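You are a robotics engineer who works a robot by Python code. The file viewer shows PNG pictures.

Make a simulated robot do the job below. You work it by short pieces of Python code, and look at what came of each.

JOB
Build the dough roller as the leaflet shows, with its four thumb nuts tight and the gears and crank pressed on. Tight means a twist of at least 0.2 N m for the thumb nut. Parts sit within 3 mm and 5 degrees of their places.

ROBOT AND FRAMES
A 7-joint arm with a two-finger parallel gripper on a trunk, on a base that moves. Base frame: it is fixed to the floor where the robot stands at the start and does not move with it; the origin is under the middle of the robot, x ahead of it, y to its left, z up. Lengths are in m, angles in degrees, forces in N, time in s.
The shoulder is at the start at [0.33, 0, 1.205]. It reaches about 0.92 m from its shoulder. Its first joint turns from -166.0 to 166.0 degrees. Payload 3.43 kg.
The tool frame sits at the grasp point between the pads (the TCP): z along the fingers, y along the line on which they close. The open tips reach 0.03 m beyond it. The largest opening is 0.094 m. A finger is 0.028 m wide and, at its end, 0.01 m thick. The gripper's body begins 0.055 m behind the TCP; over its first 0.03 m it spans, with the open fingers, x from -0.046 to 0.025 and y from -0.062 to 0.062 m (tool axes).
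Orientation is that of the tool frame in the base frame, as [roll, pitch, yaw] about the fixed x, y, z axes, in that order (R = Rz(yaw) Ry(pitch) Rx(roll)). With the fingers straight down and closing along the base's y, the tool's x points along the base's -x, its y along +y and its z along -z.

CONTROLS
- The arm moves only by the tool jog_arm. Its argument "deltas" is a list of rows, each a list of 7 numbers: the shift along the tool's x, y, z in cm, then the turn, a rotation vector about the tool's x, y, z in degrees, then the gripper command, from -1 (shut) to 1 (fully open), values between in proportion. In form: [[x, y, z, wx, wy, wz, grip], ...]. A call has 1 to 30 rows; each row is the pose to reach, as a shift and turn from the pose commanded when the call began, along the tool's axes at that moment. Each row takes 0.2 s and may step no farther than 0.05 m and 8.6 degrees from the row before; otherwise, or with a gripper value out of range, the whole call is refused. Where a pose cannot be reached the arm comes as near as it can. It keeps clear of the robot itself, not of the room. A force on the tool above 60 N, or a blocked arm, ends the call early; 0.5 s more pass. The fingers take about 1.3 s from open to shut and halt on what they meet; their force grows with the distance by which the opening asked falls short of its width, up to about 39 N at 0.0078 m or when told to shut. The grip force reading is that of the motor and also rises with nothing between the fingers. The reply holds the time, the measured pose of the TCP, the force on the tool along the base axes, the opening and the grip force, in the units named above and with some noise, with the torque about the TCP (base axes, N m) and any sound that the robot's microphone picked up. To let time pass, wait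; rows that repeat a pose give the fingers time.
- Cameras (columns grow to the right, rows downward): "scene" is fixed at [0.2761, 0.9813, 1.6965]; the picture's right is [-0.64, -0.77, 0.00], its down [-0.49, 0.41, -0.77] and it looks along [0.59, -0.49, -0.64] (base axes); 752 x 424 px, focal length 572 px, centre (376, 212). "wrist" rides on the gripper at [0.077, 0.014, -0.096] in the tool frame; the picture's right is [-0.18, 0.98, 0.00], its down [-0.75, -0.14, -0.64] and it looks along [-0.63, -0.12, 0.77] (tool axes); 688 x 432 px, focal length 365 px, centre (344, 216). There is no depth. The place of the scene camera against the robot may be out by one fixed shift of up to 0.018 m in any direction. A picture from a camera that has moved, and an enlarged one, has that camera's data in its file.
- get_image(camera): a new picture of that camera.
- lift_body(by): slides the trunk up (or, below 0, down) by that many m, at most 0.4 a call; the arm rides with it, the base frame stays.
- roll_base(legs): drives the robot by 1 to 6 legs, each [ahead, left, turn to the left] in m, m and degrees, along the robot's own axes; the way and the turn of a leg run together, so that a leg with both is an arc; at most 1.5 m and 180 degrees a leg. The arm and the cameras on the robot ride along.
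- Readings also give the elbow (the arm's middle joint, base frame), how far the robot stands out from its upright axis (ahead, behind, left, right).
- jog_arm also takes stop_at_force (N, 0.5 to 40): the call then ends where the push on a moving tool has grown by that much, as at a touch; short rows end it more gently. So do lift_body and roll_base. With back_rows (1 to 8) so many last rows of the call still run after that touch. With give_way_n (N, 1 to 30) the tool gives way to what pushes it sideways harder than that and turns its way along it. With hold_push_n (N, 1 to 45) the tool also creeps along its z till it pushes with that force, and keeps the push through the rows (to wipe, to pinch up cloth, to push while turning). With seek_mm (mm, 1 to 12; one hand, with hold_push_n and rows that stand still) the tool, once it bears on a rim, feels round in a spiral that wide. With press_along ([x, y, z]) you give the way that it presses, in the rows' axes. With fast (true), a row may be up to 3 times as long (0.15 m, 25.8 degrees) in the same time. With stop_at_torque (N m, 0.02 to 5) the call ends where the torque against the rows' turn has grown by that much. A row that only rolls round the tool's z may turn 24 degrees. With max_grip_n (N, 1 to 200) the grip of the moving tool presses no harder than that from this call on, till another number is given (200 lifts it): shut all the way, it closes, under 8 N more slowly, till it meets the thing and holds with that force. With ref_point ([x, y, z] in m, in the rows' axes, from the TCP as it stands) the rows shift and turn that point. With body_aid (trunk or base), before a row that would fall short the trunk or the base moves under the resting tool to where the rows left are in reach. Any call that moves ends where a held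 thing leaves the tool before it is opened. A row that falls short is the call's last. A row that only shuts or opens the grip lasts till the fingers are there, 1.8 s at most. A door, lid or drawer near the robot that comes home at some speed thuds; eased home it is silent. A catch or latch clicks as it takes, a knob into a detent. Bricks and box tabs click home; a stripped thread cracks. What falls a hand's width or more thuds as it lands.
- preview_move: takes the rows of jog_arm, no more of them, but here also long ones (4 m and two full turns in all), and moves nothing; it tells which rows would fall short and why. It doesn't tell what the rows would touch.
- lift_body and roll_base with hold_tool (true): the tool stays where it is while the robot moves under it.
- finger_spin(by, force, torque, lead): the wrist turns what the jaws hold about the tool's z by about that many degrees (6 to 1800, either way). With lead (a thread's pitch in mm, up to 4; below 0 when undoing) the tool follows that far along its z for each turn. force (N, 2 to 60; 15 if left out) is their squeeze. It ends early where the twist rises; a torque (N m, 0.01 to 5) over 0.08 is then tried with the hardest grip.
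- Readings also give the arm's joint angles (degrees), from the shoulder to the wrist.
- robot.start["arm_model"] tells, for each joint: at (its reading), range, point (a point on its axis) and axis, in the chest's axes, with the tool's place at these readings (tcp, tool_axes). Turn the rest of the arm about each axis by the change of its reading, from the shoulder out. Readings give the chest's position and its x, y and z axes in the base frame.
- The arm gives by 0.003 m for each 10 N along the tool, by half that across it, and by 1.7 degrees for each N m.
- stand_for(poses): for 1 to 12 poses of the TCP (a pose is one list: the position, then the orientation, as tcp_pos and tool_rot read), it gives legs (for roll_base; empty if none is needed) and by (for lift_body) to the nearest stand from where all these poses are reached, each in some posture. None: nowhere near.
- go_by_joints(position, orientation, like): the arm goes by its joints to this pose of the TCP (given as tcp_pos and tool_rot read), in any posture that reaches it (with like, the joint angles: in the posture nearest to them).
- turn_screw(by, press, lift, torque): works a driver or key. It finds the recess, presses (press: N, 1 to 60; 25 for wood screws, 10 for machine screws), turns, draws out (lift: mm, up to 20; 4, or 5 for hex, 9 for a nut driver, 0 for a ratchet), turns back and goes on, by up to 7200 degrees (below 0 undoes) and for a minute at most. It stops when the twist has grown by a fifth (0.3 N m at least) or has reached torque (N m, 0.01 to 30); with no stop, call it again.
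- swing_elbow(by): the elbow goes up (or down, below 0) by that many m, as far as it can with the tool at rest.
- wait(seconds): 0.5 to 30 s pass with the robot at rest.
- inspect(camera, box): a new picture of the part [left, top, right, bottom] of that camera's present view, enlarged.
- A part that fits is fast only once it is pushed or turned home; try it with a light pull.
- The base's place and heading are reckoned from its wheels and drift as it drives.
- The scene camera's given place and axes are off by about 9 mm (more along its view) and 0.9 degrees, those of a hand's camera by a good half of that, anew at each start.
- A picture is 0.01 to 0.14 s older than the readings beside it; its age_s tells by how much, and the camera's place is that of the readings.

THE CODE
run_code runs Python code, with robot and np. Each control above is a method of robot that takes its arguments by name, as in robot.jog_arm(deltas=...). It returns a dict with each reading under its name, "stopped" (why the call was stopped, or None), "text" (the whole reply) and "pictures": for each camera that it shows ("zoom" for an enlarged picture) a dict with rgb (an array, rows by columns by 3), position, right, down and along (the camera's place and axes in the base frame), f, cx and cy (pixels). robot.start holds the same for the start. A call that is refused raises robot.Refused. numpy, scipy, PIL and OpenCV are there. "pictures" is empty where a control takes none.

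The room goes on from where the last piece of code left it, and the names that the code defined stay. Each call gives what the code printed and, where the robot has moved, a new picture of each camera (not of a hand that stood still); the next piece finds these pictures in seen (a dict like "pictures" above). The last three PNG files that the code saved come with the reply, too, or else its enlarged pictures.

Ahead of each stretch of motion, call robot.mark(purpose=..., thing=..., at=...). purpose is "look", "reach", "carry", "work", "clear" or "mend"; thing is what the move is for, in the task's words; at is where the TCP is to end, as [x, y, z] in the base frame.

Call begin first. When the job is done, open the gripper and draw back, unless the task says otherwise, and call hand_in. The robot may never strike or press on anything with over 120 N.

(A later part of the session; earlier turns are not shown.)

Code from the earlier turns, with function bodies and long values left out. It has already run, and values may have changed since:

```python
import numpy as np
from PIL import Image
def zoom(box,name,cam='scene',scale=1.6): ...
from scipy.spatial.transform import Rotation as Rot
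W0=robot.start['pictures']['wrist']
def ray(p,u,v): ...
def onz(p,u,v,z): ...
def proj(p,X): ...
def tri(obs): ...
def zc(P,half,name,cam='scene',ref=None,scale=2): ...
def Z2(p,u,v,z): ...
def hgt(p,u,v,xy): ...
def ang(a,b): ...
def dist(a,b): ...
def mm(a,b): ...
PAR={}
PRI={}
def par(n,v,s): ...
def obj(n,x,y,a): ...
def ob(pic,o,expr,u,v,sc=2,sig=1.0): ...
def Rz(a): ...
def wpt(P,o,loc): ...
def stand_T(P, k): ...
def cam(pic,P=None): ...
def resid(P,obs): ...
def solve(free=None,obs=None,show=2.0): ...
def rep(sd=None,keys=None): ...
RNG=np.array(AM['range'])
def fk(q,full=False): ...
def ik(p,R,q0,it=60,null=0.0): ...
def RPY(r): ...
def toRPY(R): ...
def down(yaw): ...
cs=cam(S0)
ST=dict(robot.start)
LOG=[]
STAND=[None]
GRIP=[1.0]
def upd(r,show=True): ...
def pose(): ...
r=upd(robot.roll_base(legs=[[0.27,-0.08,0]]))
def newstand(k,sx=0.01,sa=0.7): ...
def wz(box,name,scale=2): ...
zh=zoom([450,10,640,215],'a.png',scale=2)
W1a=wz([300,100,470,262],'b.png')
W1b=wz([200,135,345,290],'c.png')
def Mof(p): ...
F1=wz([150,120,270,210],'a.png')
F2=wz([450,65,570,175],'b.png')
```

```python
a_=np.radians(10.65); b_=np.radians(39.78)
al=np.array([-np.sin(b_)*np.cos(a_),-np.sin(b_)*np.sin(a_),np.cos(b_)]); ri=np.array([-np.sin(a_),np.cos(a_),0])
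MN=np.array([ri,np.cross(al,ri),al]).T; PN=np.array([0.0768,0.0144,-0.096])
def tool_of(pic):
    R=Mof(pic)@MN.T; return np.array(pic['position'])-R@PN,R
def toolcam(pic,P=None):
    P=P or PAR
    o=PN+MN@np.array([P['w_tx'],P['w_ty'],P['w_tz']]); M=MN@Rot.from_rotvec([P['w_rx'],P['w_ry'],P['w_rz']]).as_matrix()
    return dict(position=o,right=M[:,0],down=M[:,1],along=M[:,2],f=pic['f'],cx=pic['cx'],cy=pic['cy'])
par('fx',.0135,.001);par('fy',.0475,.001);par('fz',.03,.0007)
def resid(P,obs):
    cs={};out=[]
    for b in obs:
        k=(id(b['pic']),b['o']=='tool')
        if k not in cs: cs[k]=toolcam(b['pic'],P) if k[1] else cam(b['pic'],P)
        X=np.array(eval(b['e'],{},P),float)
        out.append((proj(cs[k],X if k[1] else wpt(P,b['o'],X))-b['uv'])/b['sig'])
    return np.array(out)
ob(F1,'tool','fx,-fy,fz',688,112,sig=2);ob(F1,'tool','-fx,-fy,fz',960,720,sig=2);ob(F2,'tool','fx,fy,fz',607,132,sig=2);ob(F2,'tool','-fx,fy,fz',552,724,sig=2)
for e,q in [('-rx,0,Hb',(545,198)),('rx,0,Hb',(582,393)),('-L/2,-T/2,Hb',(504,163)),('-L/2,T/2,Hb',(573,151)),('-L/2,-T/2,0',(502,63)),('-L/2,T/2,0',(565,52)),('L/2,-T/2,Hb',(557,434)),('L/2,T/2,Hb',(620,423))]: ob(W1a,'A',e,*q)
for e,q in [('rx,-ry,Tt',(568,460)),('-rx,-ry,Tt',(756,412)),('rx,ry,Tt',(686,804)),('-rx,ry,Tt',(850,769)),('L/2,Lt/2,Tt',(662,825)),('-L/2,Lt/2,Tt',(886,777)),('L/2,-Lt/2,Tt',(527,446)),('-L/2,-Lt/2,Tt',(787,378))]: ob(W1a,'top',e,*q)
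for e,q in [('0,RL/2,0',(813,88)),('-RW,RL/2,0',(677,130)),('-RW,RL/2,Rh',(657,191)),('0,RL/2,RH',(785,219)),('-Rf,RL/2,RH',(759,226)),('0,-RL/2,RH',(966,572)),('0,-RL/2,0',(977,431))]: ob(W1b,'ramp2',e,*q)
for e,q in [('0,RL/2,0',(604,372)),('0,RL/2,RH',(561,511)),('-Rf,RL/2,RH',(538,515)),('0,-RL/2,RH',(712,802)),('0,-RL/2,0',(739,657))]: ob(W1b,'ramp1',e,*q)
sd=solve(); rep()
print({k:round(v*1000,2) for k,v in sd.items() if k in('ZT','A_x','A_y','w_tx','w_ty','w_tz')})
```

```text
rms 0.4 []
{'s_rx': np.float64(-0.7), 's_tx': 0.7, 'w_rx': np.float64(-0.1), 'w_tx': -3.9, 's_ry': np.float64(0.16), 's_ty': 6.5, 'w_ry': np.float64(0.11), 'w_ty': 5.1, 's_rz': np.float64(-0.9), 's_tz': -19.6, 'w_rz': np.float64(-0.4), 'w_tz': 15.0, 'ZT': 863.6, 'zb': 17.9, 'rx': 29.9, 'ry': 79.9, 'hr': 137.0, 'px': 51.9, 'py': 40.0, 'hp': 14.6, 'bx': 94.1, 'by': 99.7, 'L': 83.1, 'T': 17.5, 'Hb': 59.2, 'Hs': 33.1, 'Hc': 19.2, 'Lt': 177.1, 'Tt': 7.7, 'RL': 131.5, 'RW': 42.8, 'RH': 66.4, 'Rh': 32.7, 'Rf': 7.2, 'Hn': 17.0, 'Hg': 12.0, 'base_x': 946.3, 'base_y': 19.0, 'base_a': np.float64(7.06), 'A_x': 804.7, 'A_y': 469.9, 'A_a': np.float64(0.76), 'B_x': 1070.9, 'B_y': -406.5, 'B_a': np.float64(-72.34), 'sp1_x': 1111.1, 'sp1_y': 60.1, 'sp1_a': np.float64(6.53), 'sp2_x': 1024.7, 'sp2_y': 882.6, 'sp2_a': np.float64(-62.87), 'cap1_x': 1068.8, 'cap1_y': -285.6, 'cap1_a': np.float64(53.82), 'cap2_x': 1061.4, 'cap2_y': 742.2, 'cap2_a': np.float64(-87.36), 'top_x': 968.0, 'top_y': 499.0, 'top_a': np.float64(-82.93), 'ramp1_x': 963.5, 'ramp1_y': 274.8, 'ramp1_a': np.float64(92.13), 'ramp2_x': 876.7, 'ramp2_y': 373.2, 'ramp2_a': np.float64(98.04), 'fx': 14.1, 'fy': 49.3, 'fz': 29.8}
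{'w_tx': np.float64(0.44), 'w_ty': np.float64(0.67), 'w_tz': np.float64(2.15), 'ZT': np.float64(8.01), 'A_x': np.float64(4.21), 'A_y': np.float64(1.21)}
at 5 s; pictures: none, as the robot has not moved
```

```python
PRI['w_tz']=(0,0.012);PRI['s_tz']=(0,0.022)
from scipy.spatial.transform import Slerp
CMD=[None,None]; TP=[None,None]; WP=[None]
def sense():
    p=robot.get_image(camera='wrist')['pictures']['wrist']; p['cam']='wrist'; p['stand']=STAND[0]; WP[0]=p
    TP[0],TP[1]=tool_of(p); return TP[0].copy(),TP[1].copy()
def resync(): CMD[0],CMD[1]=sense()
def gw(w): return float(np.clip(2*w/0.094-1,-1,1))
def plan(way,v=0.04,w=7.0,blend=0.03,acc=2.5):
    pts=[(CMD[0],CMD[1])]+[(np.array(p,float),R) for p,R in way]
    D=[];Q=[]
    for (p0,R0),(p1,R1) in zip(pts[:-1],pts[1:]):
        rv=Rot.from_matrix(R1@R0.T).as_rotvec(); c=max(np.linalg.norm(p1-p0)/v,np.degrees(np.linalg.norm(rv))/w,1e-3); n=max(2,int(c*20))
        for t in np.arange(n)/n: D.append(p0+(p1-p0)*t);Q.append(Rot.from_rotvec(rv*t)*Rot.from_matrix(R0))
    D.append(pts[-1][0]);Q.append(Rot.from_matrix(pts[-1][1]));D=np.array(D)
    k=int(blend/v*20)
    if k>0 and len(way)>1:
        D2=D.copy()
        for i in range(len(D)):
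            h=min(k,i,len(D)-1-i); D2[i]=D[i-h:i+h+1].mean(0)
        D=D2
    Qs=Rot.concatenate(Q)
    ds=np.maximum(np.linalg.norm(np.diff(D,axis=0),axis=1)/v,np.degrees((Qs[1:]*Qs[:-1].inv()).magnitude())/w)+1e-9
    s=np.concatenate([[0],np.cumsum(ds)]);S=s[-1]
    n=1
    while True:
        sp=np.array([min(1,(i+.8)/acc,(n-i-.2)/acc) for i in range(n)])
        if sp.sum()>=S*0.999: break
        n+=1
    si=np.minimum(np.cumsum(sp)/sp.sum()*S,S)
    sl=Slerp(s,Qs)
    return [(np.array([np.interp(x,s,D[:,j]) for j in range(3)]),sl(x).as_matrix()) for x in si]
def rows_of(path,grips):
    p0,R0=CMD; rows=[];prev=np.zeros(3)
    for (p,R),g in zip(path,grips):
        rv=Rot.from_matrix(R0.T@R).as_rotvec(); n=np.linalg.norm(rv)
        if n>1e-6:
            alt=rv*(n-2*np.pi)/n
            if np.linalg.norm(alt-prev)<np.linalg.norm(rv-prev): rv=alt
        prev=rv; rows.append([float(x) for x in np.concatenate([R0.T@(p-p0)*100,np.degrees(rv),[g]])])
    return rows
def run(path,grips,show=True,**kw):
    for i in range(0,len(path),30):
        r=robot.jog_arm(deltas=rows_of(path[i:i+30],grips[i:i+30]),**kw); upd(r,show)
        GRIP[0]=grips[i:i+30][-1]
        if r.get('stopped') or any(k in kw for k in('hold_push_n','give_way_n','seek_mm')): resync(); break
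        CMD[0],CMD[1]=path[i:i+30][-1][0].copy(),path[i:i+30][-1][1].copy()
    sense()
    if show: print('  cam-tool',TP[0].round(4),toRPY(TP[1]).round(2),'err mm',((TP[0]-CMD[0])*1000).round(1),'deg',np.degrees(Rot.from_matrix(TP[1]@CMD[1].T).as_rotvec()).round(2))
    return r
def move(way,grip=None,v=0.04,w=7.0,blend=0.03,hold=0,gstart=0,**kw):
    path=plan(way,v,w,blend); path+= [path[-1]]*hold
    g=GRIP[0] if grip is None else grip
    return run(path,[GRIP[0] if i<gstart*len(path) else g for i in range(len(path))],**kw)
def grip(g,**kw): return run([(CMD[0],CMD[1])],[g],**kw)
def prev(way,v=0.04,w=7.0):
    path=plan(way,v,w); 
    if len(path)>30: path=[path[int(i)] for i in np.linspace(0,len(path)-1,30)]
    print(robot.preview_move(deltas=rows_of(path,[GRIP[0]]*len(path)))['text'])
resync()
sd=solve(); rep(keys=['ZT','A_','w_','s_','f'])
A0=wpt(PAR,'A',[0,0,PAR['Hb']])
way=[(A0+[-0.02,0,0.10],down(180+np.degrees(PAR['A_a'])))]
prev(way)
robot.mark(purpose='reach',thing='first bearing block',at=list(A0+[0,0,0.016]))
r=move(way,grip=gw(0.06))
```

```text
rms 0.4 []
{'s_rx': np.float64(-0.71), 's_tx': -2.5, 'w_rx': np.float64(-0.09), 'w_tx': -3.8, 's_ry': np.float64(0.15), 's_ty': 9.4, 'w_ry': np.float64(0.12), 'w_ty': 4.0, 's_rz': np.float64(-0.9), 's_tz': -21.9, 'w_rz': np.float64(-0.4), 'w_tz': 19.8, 'ZT': 854.0, 'A_x': 809.7, 'A_y': 469.4, 'A_a': np.float64(0.77), 'fx': 13.6, 'fy': 47.6, 'fz': 30.0}
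every row is in reach
t 7.9 p [0.7881, 0.4689, 1.0143] rot [180.0, 0.1, -179.1] F [0.3, 0.7, 0.6] T [-0.03, 0.01, -0.02] w 0.06 gf 0.0 q [-108.6, 77.9, 88.8, 67.5, -78.3, -86.5, 39.7] elb [0.5234, 0.2764, 1.2471]
["joints allow a turn about the tool's z of: [130.0, -230.0]"]
  cam-tool [0.7899 0.4693 1.0149] [ 179.91    0.28 -179.04] err mm [ 0.2 -0.1  1. ] deg [ 0.09 -0.28  0.19]
at 8 s; pictures: scene, wrist
```

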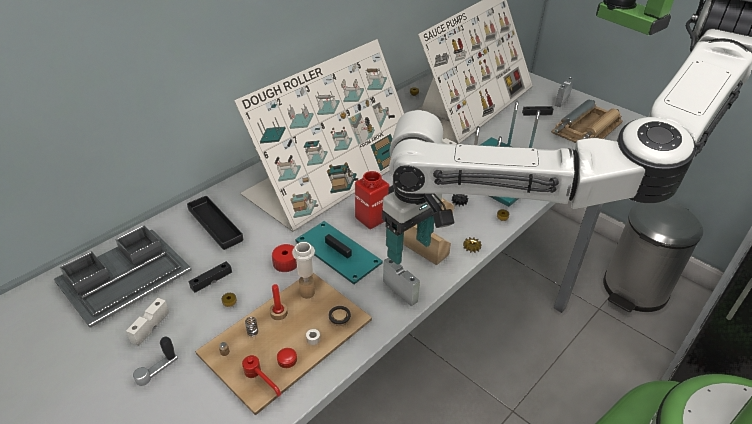

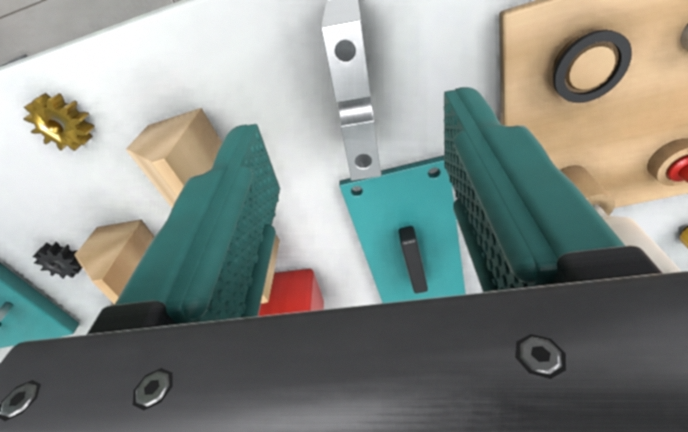

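```python
W2a=wz([215,0,490,200],'a.png'); W2b=wz([0,70,300,290],'b.png'); S2=zoom([365,190,470,290],'c.png',scale=2); S2['tool']=(TP[0].copy(),TP[1].copy(),STAND[0])
```

```text
at 8 s; pictures: a.png, b.png, c.png
```

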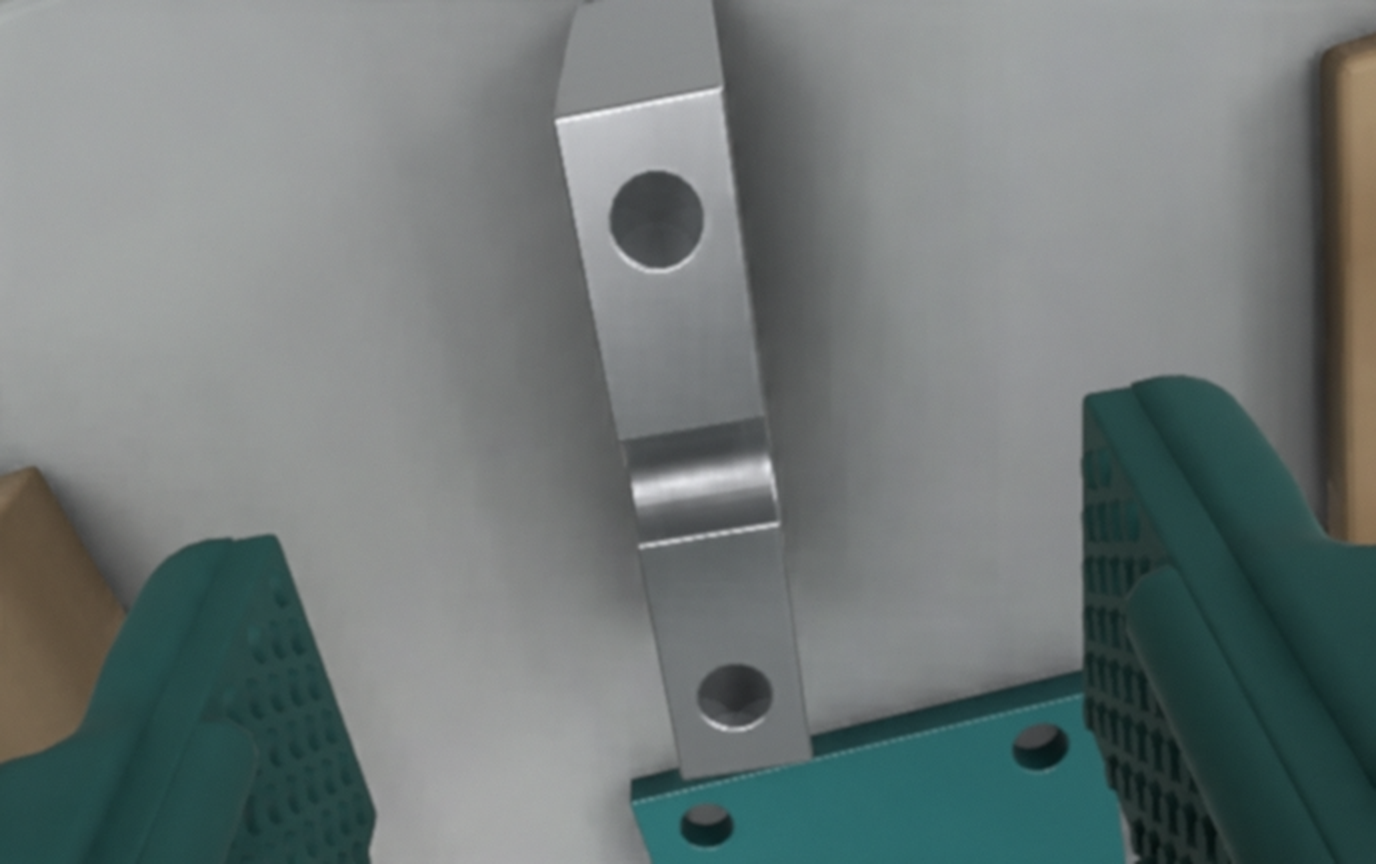

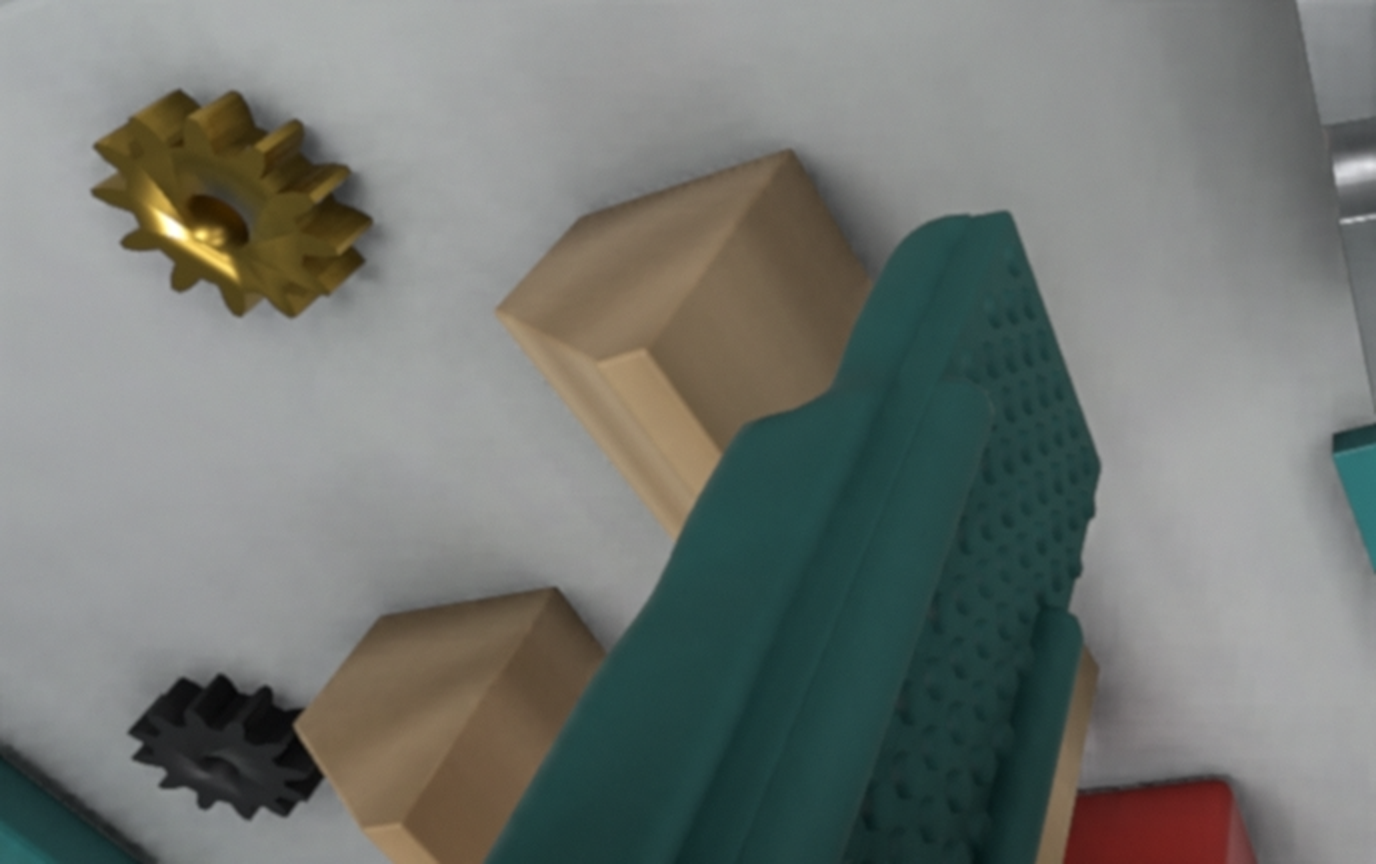

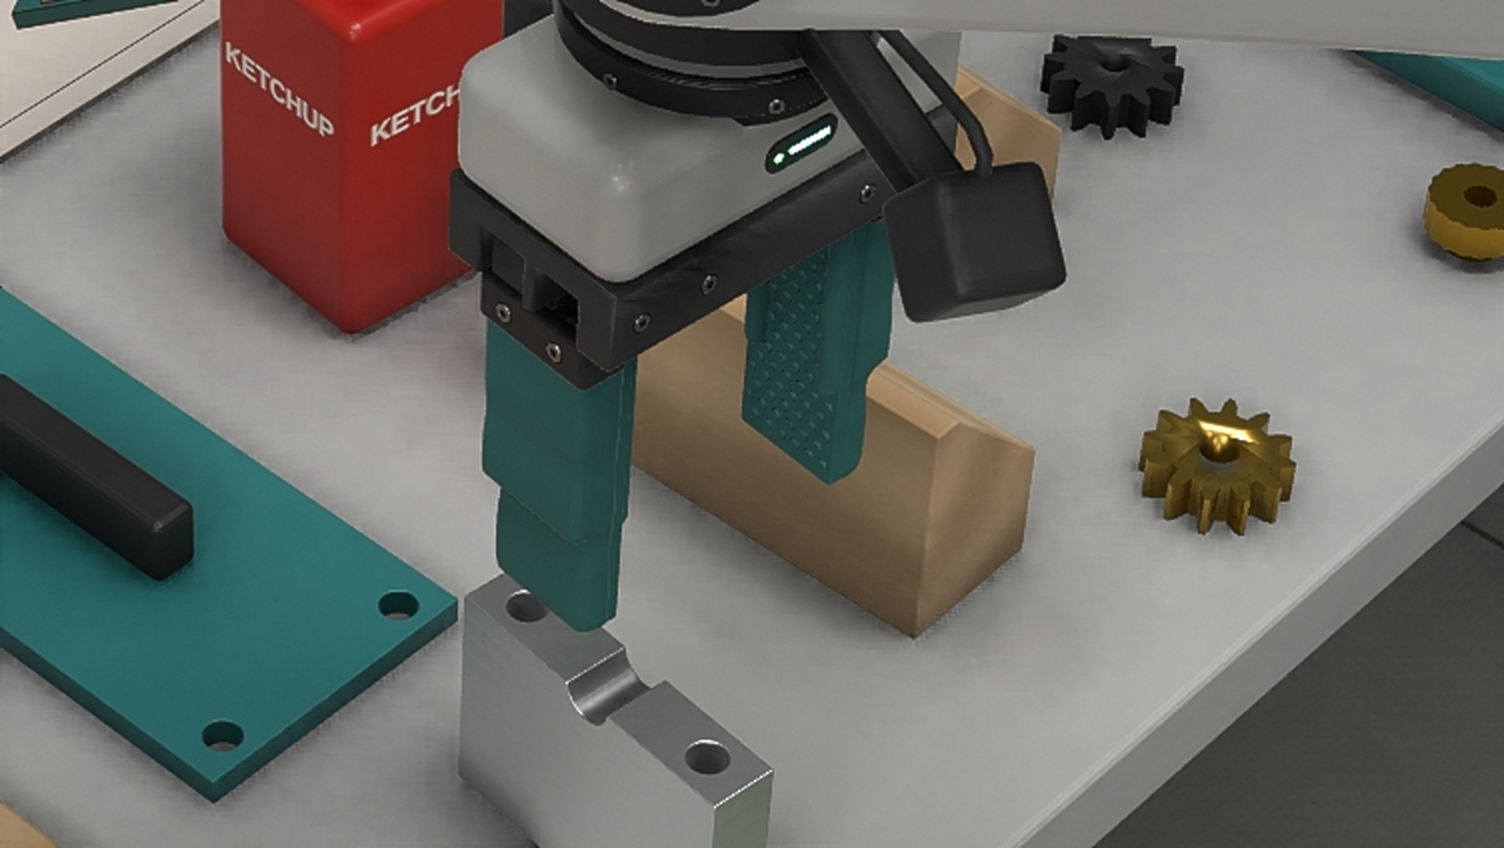

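```python
NV=[0]
def view(*pics,sp=0.0005,sa=0.08):
    NV[0]+=1;k=NV[0]
    for n in 'xyz': par('v%d_t%s'%(k,n),0,sp);par('v%d_r%s'%(k,n),0,np.radians(sa))
    w=[p for p in pics if p.get('cam')=='wrist'][0]
    for p in pics: p['view']=k;p['tool']=tool_of(w);p['stand']=w['stand']
    return k
def tool_w(pic,P=None):
    P=P or PAR
    p,R=pic['tool'][:2] if 'tool' in pic else tool_of(pic); k=pic.get('view')
    if k: p=p+np.array([P['v%d_t%s'%(k,n)] for n in 'xyz']); R=Rot.from_rotvec([P['v%d_r%s'%(k,n)] for n in 'xyz']).as_matrix()@R
    Rs,t=stand_T(P,pic.get('stand')); return Rs@p+t,Rs@R
def cam(pic,P=None):
    P=P or PAR
    if pic.get('cam')=='wrist':
        p,R=tool_w(pic,P); c=toolcam(pic,P)
        return dict(position=p+R@c['position'],right=R@c['right'],down=R@c['down'],along=R@c['along'],f=pic['f'],cx=pic['cx'],cy=pic['cy'])
    M=Mof(pic); o=np.array(pic['position'],float)+M@np.array([P['s_tx'],P['s_ty'],P['s_tz']]); M=M@Rot.from_rotvec([P['s_rx'],P['s_ry'],P['s_rz']]).as_matrix()
    return dict(position=o,right=M[:,0],down=M[:,1],along=M[:,2],f=pic['f'],cx=pic['cx'],cy=pic['cy'])
def resid(P,obs):
    cs={};ts={};out=[]
    for b in obs:
        pic=b['pic'];k=id(pic)
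        if k not in cs: cs[k]=cam(pic,P)
        X=np.array(eval(b['e'],{'np':np},P),float)
        if b['o']=='tool':
            if k not in ts: ts[k]=tool_w(pic,P)
            X=ts[k][0]+ts[k][1]@X
        else: X=wpt(P,b['o'],X)
        c=cs[k];d=X-c['position'];w=d@c['along']
        out.append(((c['cx']+c['f']*(d@c['right'])/w-b['uv'][0])/b['sig'],(c['cy']+c['f']*(d@c['down'])/w-b['uv'][1])/b['sig']))
    return np.array(out)
view(W1a,W1b,F1,F2,zh);view(W2a,W2b,S2)
for e,q in [('-rx,0,Hb',(657,220)),('rx,0,Hb',(735,696)),('-L/2,-T/2,Hb',(555,121)),('-L/2,T/2,Hb',(723,88)),('L/2,-T/2,Hb',(681,781)),('L/2,T/2,Hb',(813,759))]: ob(W2a,'A',e,*q)
for e,q in [('rx,-ry,Tt',(707,825)),('-rx,-ry,Tt',(1040,747)),('L/2,-Lt/2,Tt',(631,802)),('L/2,-Lt/2,0',(632,779))]: ob(W2a,'top',e,*q)
for e,q in [('0,RL/2,0',(792,149)),('-RW,RL/2,0',(581,217)),('-RW,RL/2,Rh',(495,311)),('0,RL/2,RH',(644,349)),('-Rf,RL/2,RH',(599,363))]: ob(W2b,'ramp2',e,*q)
for e,q in [('0,RL/2,0',(556,587)),('-RW,RL/2,0',(381,616)),('-RW,RL/2,Rh',(293,724)),('0,RL/2,RH',(399,822)),('-Rf,RL/2,RH',(362,828))]: ob(W2b,'ramp1',e,*q)
ob(W2a,'tool','fx,-fy+.017,fz',277,534,sig=1.5);ob(W2a,'tool','-fx,-fy+.017,fz',377,812,sig=1.5);ob(W2a,'tool','fx,fy-.017,fz',1084,394,sig=1.5)
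ob(zh,'tool','-fx,-fy,fz',659,649);ob(zh,'tool','fx,-fy,fz',724,687)
ob(S2,'tool','-fx,-fy+.017,fz',741,418);ob(S2,'tool','fx,-fy+.017,fz',829,486)
import time;t0=time.time()
sd=solve(); rep(); print(time.time()-t0)
print({k:round(v*1000,2) for k,v in sd.items() if k in('ZT','A_x','A_y','w_tx','w_ty','w_tz')})
```

```text
rms 0.43 []
{'s_rx': np.float64(-0.69), 's_tx': -0.3, 'w_rx': np.float64(-0.08), 'w_tx': -3.5, 's_ry': np.float64(0.19), 's_ty': 7.5, 'w_ry': np.float64(0.03), 'w_ty': 4.2, 's_rz': np.float64(-0.88), 's_tz': -15.2, 'w_rz': np.float64(-0.41), 'w_tz': 19.2, 'ZT': 861.0, 'zb': 17.8, 'rx': 29.9, 'ry': 79.9, 'hr': 136.9, 'px': 51.8, 'py': 40.0, 'hp': 14.6, 'bx': 94.0, 'by': 99.6, 'L': 83.0, 'T': 17.5, 'Hb': 59.1, 'Hs': 33.0, 'Hc': 19.2, 'Lt': 177.0, 'Tt': 7.6, 'RL': 131.4, 'RW': 42.7, 'RH': 66.4, 'Rh': 33.3, 'Rf': 7.4, 'Hn': 17.0, 'Hg': 12.0, 'base_x': 948.0, 'base_y': 18.1, 'base_a': np.float64(7.03), 'A_x': 806.7, 'A_y': 468.8, 'A_a': np.float64(0.65), 'B_x': 1072.2, 'B_y': -407.3, 'B_a': np.float64(-72.38), 'sp1_x': 1112.6, 'sp1_y': 59.1, 'sp1_a': np.float64(6.51), 'sp2_x': 1026.6, 'sp2_y': 881.0, 'sp2_a': np.float64(-62.91), 'cap1_x': 1070.2, 'cap1_y': -286.4, 'cap1_a': np.float64(53.78), 'cap2_x': 1063.2, 'cap2_y': 740.7, 'cap2_a': np.float64(-87.4), 'top_x': 969.8, 'top_y': 497.9, 'top_a': np.float64(-83.0), 'ramp1_x': 965.2, 'ramp1_y': 273.9, 'ramp1_a': np.float64(92.08), 'ramp2_x': 878.4, 'ramp2_y': 372.3, 'ramp2_a': np.float64(97.96), 'fx': 13.6, 'fy': 47.8, 'fz': 30.0, 'v1_tx': 0.2, 'v1_rx': -0.1, 'v1_ty': -0.2, 'v1_ry': -1.1, 'v1_tz': 0.2, 'v1_rz': -0.3, 'v2_tx': -0.2, 'v2_rx': 0.1, 'v2_ty': 0.1, 'v2_ry': 1.1, 'v2_tz': -0.2, 'v2_rz': 0.0}
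1.1736059188842773
{'w_tx': np.float64(0.26), 'w_ty': np.float64(0.54), 'w_tz': np.float64(1.01), 'ZT': np.float64(1.33), 'A_x': np.float64(0.71), 'A_y': np.float64(0.49)}
at 8 s; pictures: none, as the robot has not moved
```

```python
def w2o(p,R=None):
    Rs,t=stand_T(PAR,STAND[0]); q=Rs.T@(np.array(p)-t)
    return q if R is None else (q,Rs.T@R)
def o2w(p,R=None):
    Rs,t=stand_T(PAR,STAND[0]); q=Rs@np.array(p)+t
    return q if R is None else (q,Rs@R)
def go(way,**kw):
    CMD[0],CMD[1]=TP[0].copy(),TP[1].copy()
    return move([w2o(p,R) for p,R in way],**kw)
def deg(o): return np.degrees(PAR[o+'_a'])
UP=np.array([0,0,1.])
gA=wpt(PAR,'A',[0,0,PAR['Hb']-0.014+0.03]); RA=down(180+deg('A'))
r=go([(gA+0.035*UP,RA),(gA,RA)],grip=gw(0.04),v=0.03,blend=0.015)
r=grip(-1)
Wg=wz([180,0,520,300],'a.png')
```

```text
t 9.3 p [0.8048, 0.4678, 0.935] rot [-179.6, -0.3, -179.7] F [0.3, 0.9, 0.1] T [-0.01, -0.02, 0.05] w 0.04 gf 0.1 q [-104.5, 71.8, 91.6, 59.9, -74.9, -80.1, 42.3] elb [0.5482, 0.2738, 1.2081]
["joints allow a turn about the tool's z of: [130.0, -220.0]"]
  cam-tool [0.8052 0.4664 0.937 ] [-179.72   -0.12 -179.63] err mm [-1.5 -2.4  0.9] deg [-0.28  0.11 -0.28]
t 10.4 p [0.8053, 0.4677, 0.935] rot [-180.0, -0.7, -179.7] F [0.1, 0.6, 0.0] T [-0.01, 0.0, -0.01] w 0.0 gf 30.5 q [-104.4, 71.9, 91.8, 60.1, -74.5, -80.1, 41.9] elb [0.547, 0.2693, 1.2095]
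['mean force: [0.39, 0.47, -0.18]', "joints allow a turn about the tool's z of: [130.0, -220.0]"]
  cam-tool [0.8062 0.467  0.9366] [-179.93   -0.45 -179.52] err mm [-0.5 -1.8  0.4] deg [-0.08  0.45 -0.17]
at 10 s; pictures: scene, wrist, a.png
```

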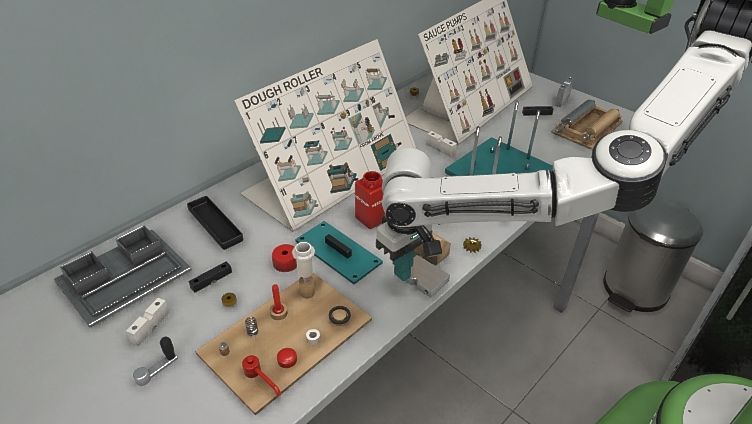

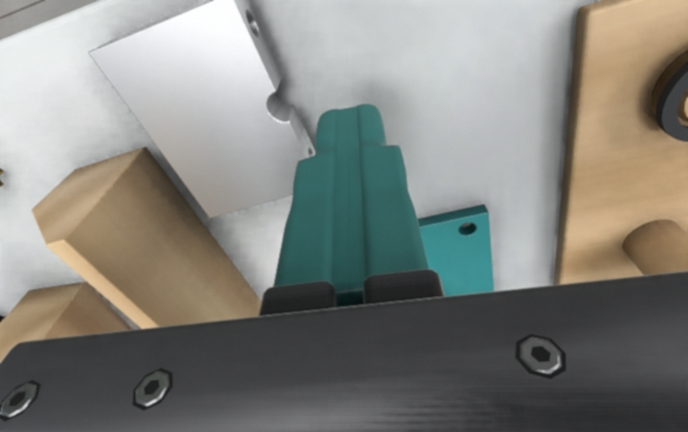

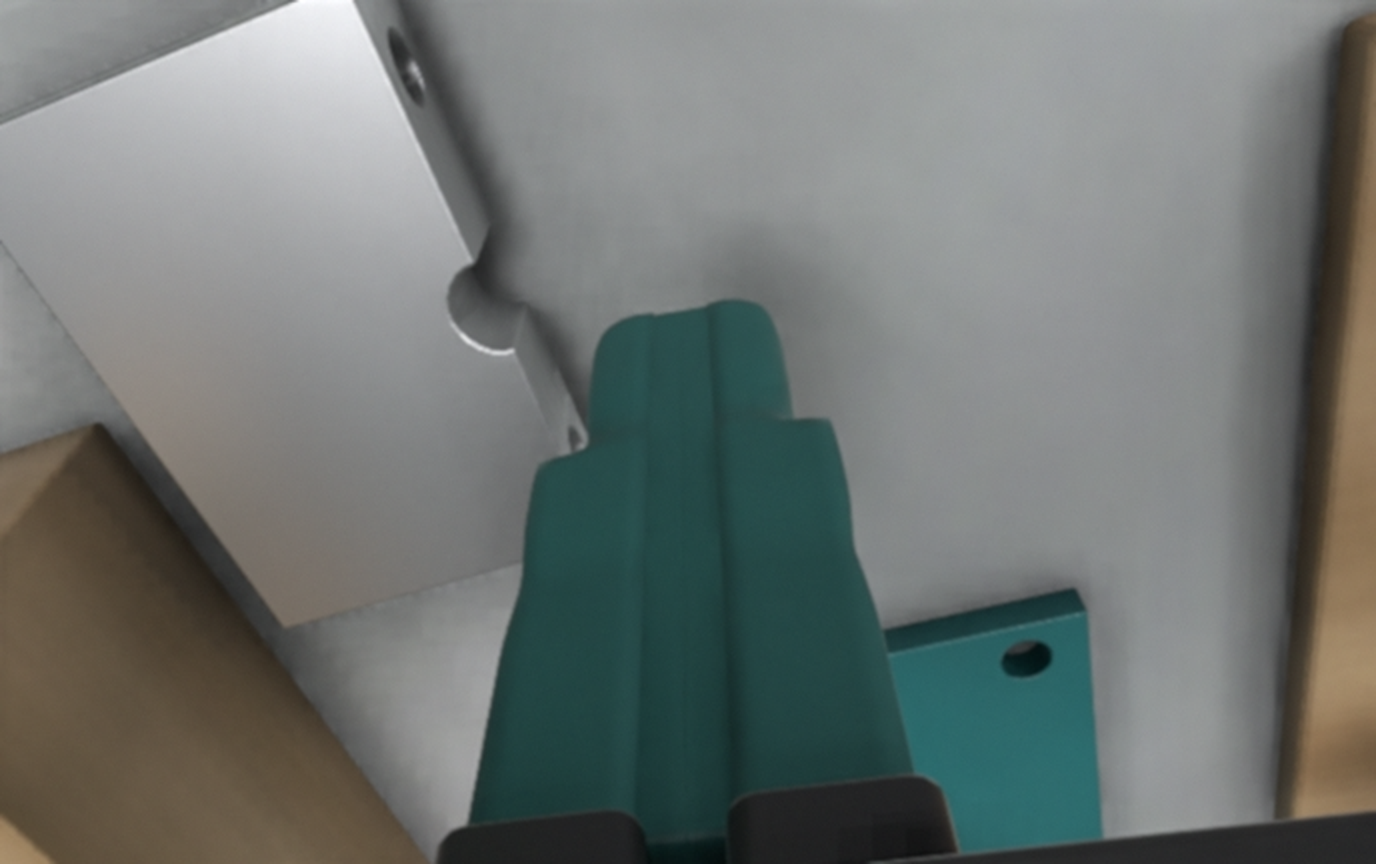

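```python
c=cam(Wg); print('top hole',proj(c,wpt(PAR,'top',[-PAR['rx'],-PAR['ry'],PAR['Tt']]))*2,'(1026,659)')
print('tip',proj(toolcam(Wg),[PAR['fx'],0,PAR['fz']])*2)
for loc in ([-.0415,-.00875,.059],[-.0415,.00875,.059],[.0415,-.00875,.059],[.0415,.00875,.059]): print(proj(c,wpt(PAR,'A',loc))*2)
S3=zoom([365,215,475,310],'b.png',scale=2)
print(r['pictures'].keys()); print(r['text'])
for k,p in r['pictures'].items(): print(k,p.get('age_s'))
Image.fromarray(WP[0]['rgb']).resize((1376,864),Image.LANCZOS).save('c.png')
```

```text
top hole [1024.5984  654.1953] (1026,659)
tip [681.8408 310.8663]
[550.5361  95.079 ]
[747.6575  55.0844]
[703.6203 743.6759]
[831.3266 727.8566]
dict_keys([])
time: 10.4
tcp_pos: [0.8053, 0.4677, 0.935]
tool_rot: [-180.0, -0.7, -179.7]
contact_force: [0.1, 0.6, 0.0]
mean force: [0.39, 0.47, -0.18]
torque: [-0.01, 0.0, -0.01]
gripper_width: 0.0
grasp_force: 30.5
joint angles: [-104.4, 71.9, 91.8, 60.1, -74.5, -80.1, 41.9]
elbow: [0.547, 0.2693, 1.2095]
joints allow a turn about the tool's z of: [130.0, -220.0]
trunk travel left (down, up): [-0.52, 0.09]
robot x, y, heading: [0.272, -0.0753, -0.0]
stands out: [0.586, 0.45, 0.646, 0.322]
chest position: [0.5996, -0.0805, 1.3253]
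chest axes: [[1.0, -0.0036, -0.0001], [0.0036, 1.0, -0.0002], [0.0001, 0.0002, 1.0]]
at 10 s; pictures: b.png, c.png
```

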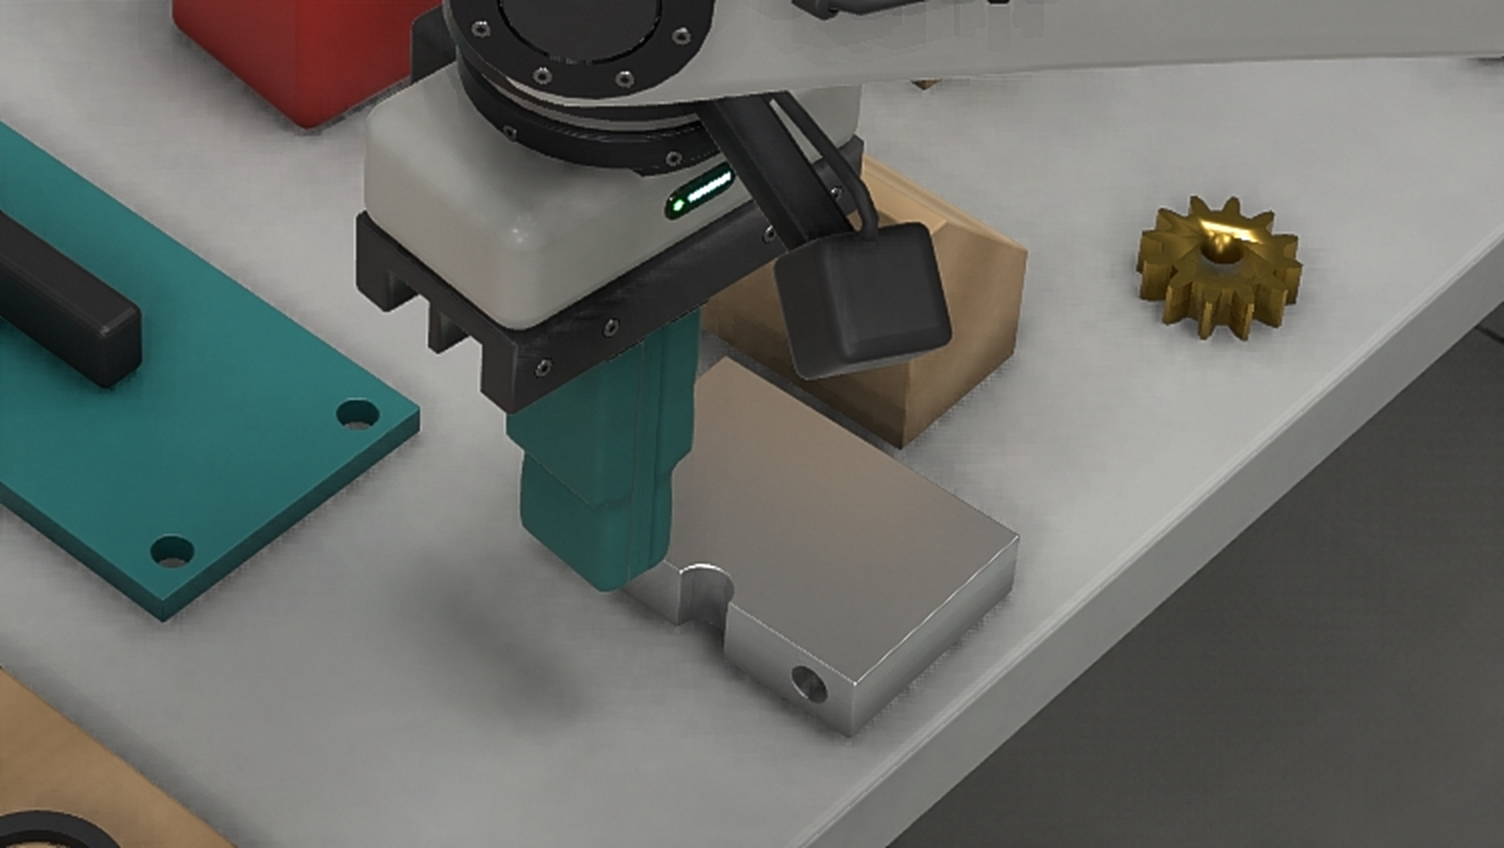

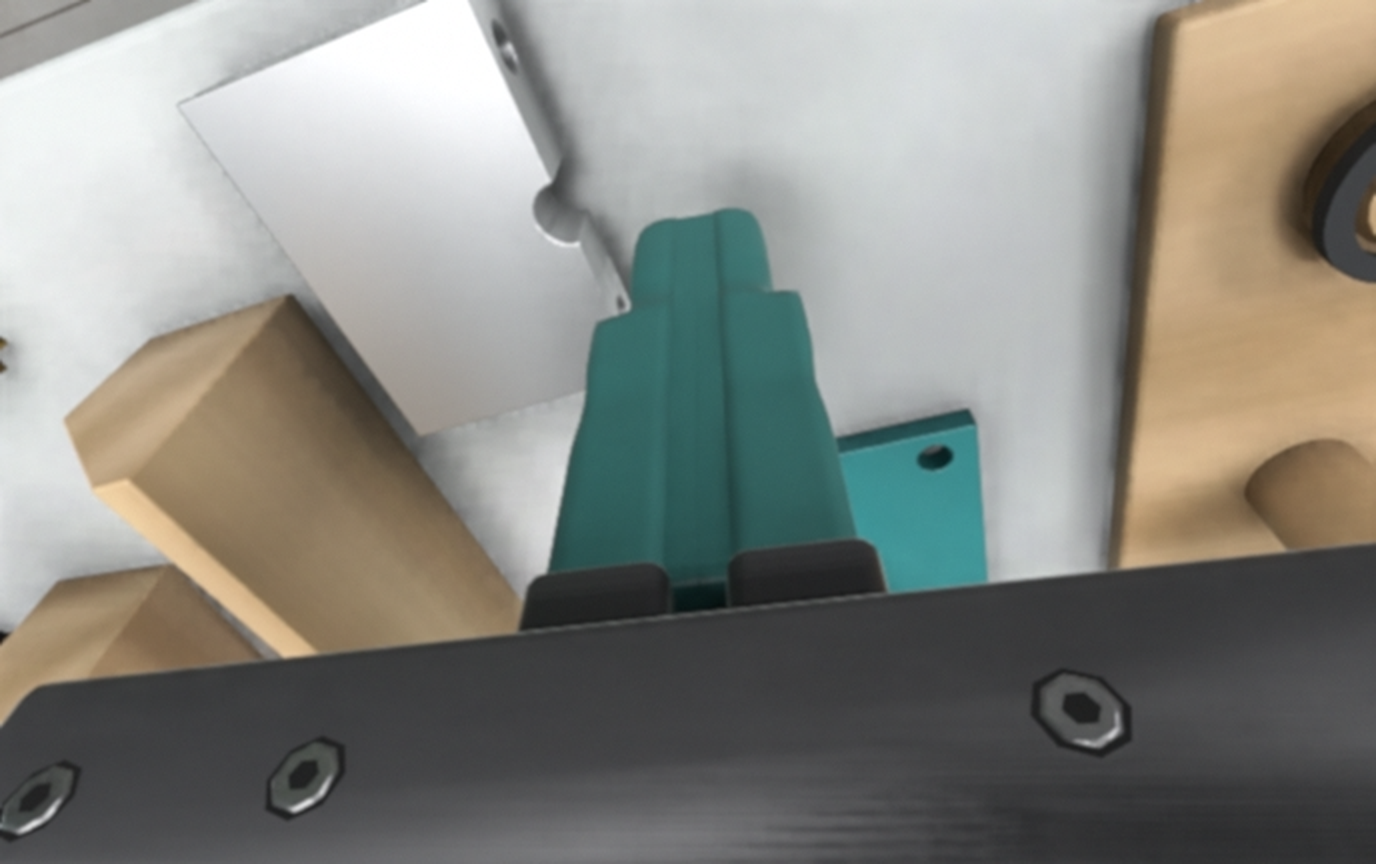

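```python
obj('A2',.80,.43,5)
# lying block: local x along length, y toward its top, z up
for e,q in [('-L/2,Hb/2,T',(855,684)),('-L/2,-Hb/2,T',(1018,537)),('L/2,-Hb/2,T',(728,358)),('-L/2,Hb/2,0',(850,736)),('-rx,Hb/2,T/2',(809,684))]: ob(S3,'A2',e,*q)
W3=WP[0]; view(W3,Wg,S3)
for e,q in [('-L/2,-Hb/2,T',(177,104)),('L/2,-Hb/2,T',(420,436))]: ob(W3,'A2',e,*q,sig=0.7)
ob(Wg,'A2','-rx,Hb/2,T/2',406,66);ob(Wg,'A2','L/2,-Hb/2,T',285,628)
ob(Wg,'top','-rx,-ry,Tt',1026,659);ob(Wg,'top','-L/2,-Lt/2,Tt',1087,611);ob(Wg,'top','-L/2,-Lt/2,0',1075,588)
sd=solve(); rep(keys=['A2','ZT','w_'])
print('ramp2 corner',proj(cam(S3),wpt(PAR,'ramp2',[0,PAR['RL']/2,0]))*2,'(903,449)')
def chest(): return np.array(ST['chest position'])
def lean(heading,tilt,cam_up=True):
    # hand leans (wrist side) toward 'heading' by 'tilt' deg; camera on upper or lower side
    h=np.array([np.cos(np.radians(heading)),np.sin(np.radians(heading)),0]);t=np.radians(tilt)
    z=-(h*np.sin(t)+UP*np.cos(t)); x=(-h*np.cos(t)+UP*np.sin(t))*(1 if cam_up else -1)
    return np.array([x,np.cross(z,x),z]).T
def postures(p,R,ch=None,n=40,seed=0):
    ch=chest() if ch is None else np.array(ch); rs=np.random.RandomState(seed);out=[]
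    for i in range(n):
        q,e=ik(np.array(p)-ch,R,rs.uniform(RNG[:,0],RNG[:,1])*0.8,it=60,null=0.05)
        q,e=ik(np.array(p)-ch,R,q,it=20)
        if e<1e-3 and all(np.abs(q-o).max()>25 for o in out): out.append(q)
    for q in out:
        P=fk(q,True)[2]+ch; print('   ',q.round(),'margin',np.minimum(q-RNG[:,0],RNG[:,1]-q).min().round(),'elb',P[3].round(2),'wr',P[5].round(2))
    return out
c=wpt(PAR,'A2',[0,0,0.03])
for al in (20,30,40):
    print('pick',al); postures(c+[0,0.015,0],lean(90+deg('A2'),al,False),n=15)
for tl in (50,65):
    print('right',tl); postures(wpt(PAR,'base',[0,-.10,0.07]),lean(deg('base')-90,tl),n=20)
    print('left',tl); postures(wpt(PAR,'base',[0,.10,0.07]),lean(deg('base')+90,tl),n=20)
```

```text
rms 0.44 []
{'w_rx': np.float64(-0.1), 'w_tx': -3.5, 'w_ry': np.float64(0.03), 'w_ty': 4.1, 'w_rz': np.float64(-0.41), 'w_tz': 19.5, 'ZT': 861.9, 'A2_x': 802.9, 'A2_y': 410.3, 'A2_a': np.float64(8.63)}
ramp2 corner [901.2342 448.6685] (903,449)
pick 20
    [-95.  86. 124.  70.  60.  65. -62.] margin 23.0 elb [0.6  0.29 1.28] wr [0.79 0.49 1.08]
    [ -41.   74. -107.   72.   86.  -88. -162.] margin 10.0 elb [0.84 0.18 1.21] wr [0.79 0.49 1.08]
    [-100.   67.   92.   45.  -89.  -87.  136.] margin 28.0 elb [0.58 0.26 1.18] wr [0.79 0.49 1.08]
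    [ 80. -65. -91.  45. -86. -88. 136.] margin 1.0 elb [0.58 0.26 1.17] wr [0.79 0.49 1.08]
    [ -43.   62.  -76.   47. -123.  100.  -10.] margin 15.0 elb [0.82 0.17 1.16] wr [0.79 0.49 1.08]
    [ 140.  -64.   89.   71.   70. -100. -165.] margin 2.0 elb [0.83 0.16 1.16] wr [0.79 0.49 1.08]
    [ 77. -66. -87.  72.  94.  88. -68.] margin 0.0 elb [0.56 0.26 1.17] wr [0.79 0.49 1.08]
pick 30
    [-92.  80. 117.  55.  56.  79. -53.] margin 30.0 elb [0.62 0.28 1.24] wr [0.79 0.53 1.07]
    [ -49.   72. -104.   57.   87.  -98. -169.] margin 3.0 elb [0.8  0.21 1.2 ] wr [0.79 0.53 1.07]
    [-92.  66.  90.  27. -96. -94. 147.] margin 21.0 elb [0.62 0.26 1.18] wr [0.79 0.53 1.07]
    [ 88. -66. -92.  27. -94. -94. 147.] margin 0.0 elb [0.62 0.26 1.18] wr [0.79 0.53 1.07]
    [ -53.   65.  -76.   29. -122.  104.  -16.] margin 11.0 elb [0.77 0.21 1.18] wr [0.79 0.53 1.07]
    [ 131.  -66.   87.   57.   76. -104. -170.] margin 0.0 elb [0.79 0.2  1.17] wr [0.79 0.53 1.07]
pick 40
    [-80.  67.  78.  23.  84. 103. -41.] margin 12.0 elb [0.69 0.25 1.18] wr [0.78 0.56 1.05]
right 50
    [  83.   27.  -78.   94. -103.  103.  -89.] margin 12.0 elb [ 0.66 -0.25  1.  ] wr [ 0.98 -0.24  1.06]
    [  80.   60. -112.   94.  -70.   66.  -91.] margin 35.0 elb [ 0.69 -0.38  1.13] wr [ 0.98 -0.24  1.06]
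    [-99. -56.  72.  94. -74.  70. -90.] margin 10.0 elb [ 0.68 -0.37  1.11] wr [ 0.98 -0.24  1.06]
    [  78.   69. -112.  117.  107.  -56.  110.] margin 30.0 elb [ 0.7  -0.41  1.18] wr [ 0.98 -0.24  1.06]
    [ -24.   81.  123.   94.  -72. -108.    5.] margin 7.0 elb [0.94 0.04 1.25] wr [ 0.98 -0.24  1.06]
left 50
    [  81.  -51.  -86.   80. -101.  -89.  -79.] margin 15.0 elb [0.59 0.21 1.09] wr [0.92 0.27 1.06]
    [-99.  64. 102. 104.  68.  74.  83.] margin 41.0 elb [0.59 0.25 1.16] wr [0.92 0.27 1.06]
    [ -94.   33.   66.   80.  -79. -110.  -79.] margin 5.0 elb [0.62 0.13 1.02] wr [0.92 0.27 1.06]
    [-94.  28.  65. 105.  97. 115.  78.] margin 0.0 elb [0.62 0.11 1.01] wr [0.92 0.27 1.06]
    [ 79. -56. -85. 104.  76.  84.  80.] margin 10.0 elb [0.58 0.22 1.11] wr [0.92 0.27 1.06]
right 65
    [ 78.  19. -65.  85. -99. 110. -96.] margin 5.0 elb [ 0.66 -0.21  0.98] wr [ 0.98 -0.26  1.02]
    [  83.   50. -108.   86.  -63.   76. -101.] margin 39.0 elb [ 0.67 -0.35  1.08] wr [ 0.98 -0.26  1.02]
    [  78.   14.  -63.  109.   86. -115.  107.] margin 0.0 elb [ 0.65 -0.18  0.97] wr [ 0.98 -0.26  1.02]
    [-96. -45.  77.  86. -69.  80. -99.] margin 21.0 elb [ 0.66 -0.33  1.06] wr [ 0.98 -0.26  1.02]
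    [  85.   52. -102.  108.  113.  -73.  100.] margin 39.0 elb [ 0.66 -0.36  1.09] wr [ 0.98 -0.26  1.02]
    [-14.  84. 135. 109.  92. 112. 160.] margin 3.0 elb [ 0.96 -0.02  1.26] wr [ 0.98 -0.26  1.02]
    [ -13.   81.  131.   85.  -77. -114.    4.] margin 1.0 elb [ 0.96 -0.02  1.24] wr [ 0.98 -0.26  1.02]
left 65
    [-100.   45.   84.   94.   70.   96.   86.] margin 19.0 elb [0.59 0.19 1.07] wr [0.91 0.3  1.02]
    [  83.  -50.  -84.   70. -115.  -92.  -70.] margin 16.0 elb [0.6  0.2  1.08] wr [0.91 0.3  1.02]
    [ -91.   32.   64.   69.  -90. -112.  -74.] margin 3.0 elb [0.63 0.13 1.02] wr [0.91 0.3  1.02]
    [ 81. -55. -86.  93.  60.  86.  90.] margin 11.0 elb [0.59 0.22 1.11] wr [0.91 0.3  1.02]
at 10 s; pictures: none, as the robot has not moved
```

```python
def armpts(q,ch=None):
    ch=chest() if ch is None else np.array(ch)
    p,R,P,A=fk(q,True); P=P+ch; p=p+ch
    f6=P[4]+A[4]*((P[5]-P[4])@A[4])
    return dict(sh=P[1],el=P[3],f0=P[4],f6=f6,wr=P[5],tcp=p)
def track(way,q=None,ch=None,null=0.0):
    q=np.array(ST['joint angles']) if q is None else q; ch=chest() if ch is None else np.array(ch)
    for i,(p,R) in enumerate(plan(way)):
        q,e=ik(p-ch,R,q,it=10,null=null)
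        if e>2e-3: print('  short at',i,e.round(3),q.round())
    print(q.round(),{k:v.round(2) for k,v in armpts(q,ch).items()}); return q
AL=28
Rp=lean(90+deg('A2'),AL,False)
tipA=wpt(PAR,'A2',[0,0.008,0.009]); gp=tipA-0.03*Rp[:,2]
resync()
way=[(TP[0]+[0,0,0.03],Slerp([0,1],Rot.from_matrix([TP[1],Rp]))(0.3).as_matrix()),(gp+0.04*UP,Rp)]
q1=track(way); prev(way)
robot.mark(purpose='mend',thing='first bearing block, lying on its side',at=list(gp))
r=go(way,grip=1.0,v=0.02,w=7)
W4=wz([100,0,600,310],'a.png')
```

```text
[-97.  69.  87.  37. -93. -97. 141.] {'sh': array([ 0.6 , -0.08,  1.33]), 'el': array([0.59, 0.27, 1.19]), 'f0': array([0.62, 0.37, 1.16]), 'f6': array([0.73, 0.56, 1.1 ]), 'wr': array([0.79, 0.53, 1.12]), 'tcp': array([0.8 , 0.43, 0.94])}
every row is in reach
t 13.8 p [0.799, 0.4333, 0.9367] rot [179.7, 27.9, 98.3] F [-0.1, 0.6, -0.3] T [-0.06, 0.03, 0.01] w 0.0941 gf 0.0 q [-97.4, 68.2, 85.1, 37.6, -90.5, -97.5, 141.2] elb [0.594, 0.2657, 1.1888]
["joints allow a turn about the tool's z of: [30.0, -310.0]"]
  cam-tool [0.7991 0.4319 0.9371] [179.88  28.16  98.31] err mm [-0.5 -0.2 -0.3] deg [-0.14 -0.13 -0.26]
at 14 s; pictures: scene, wrist, a.png
```

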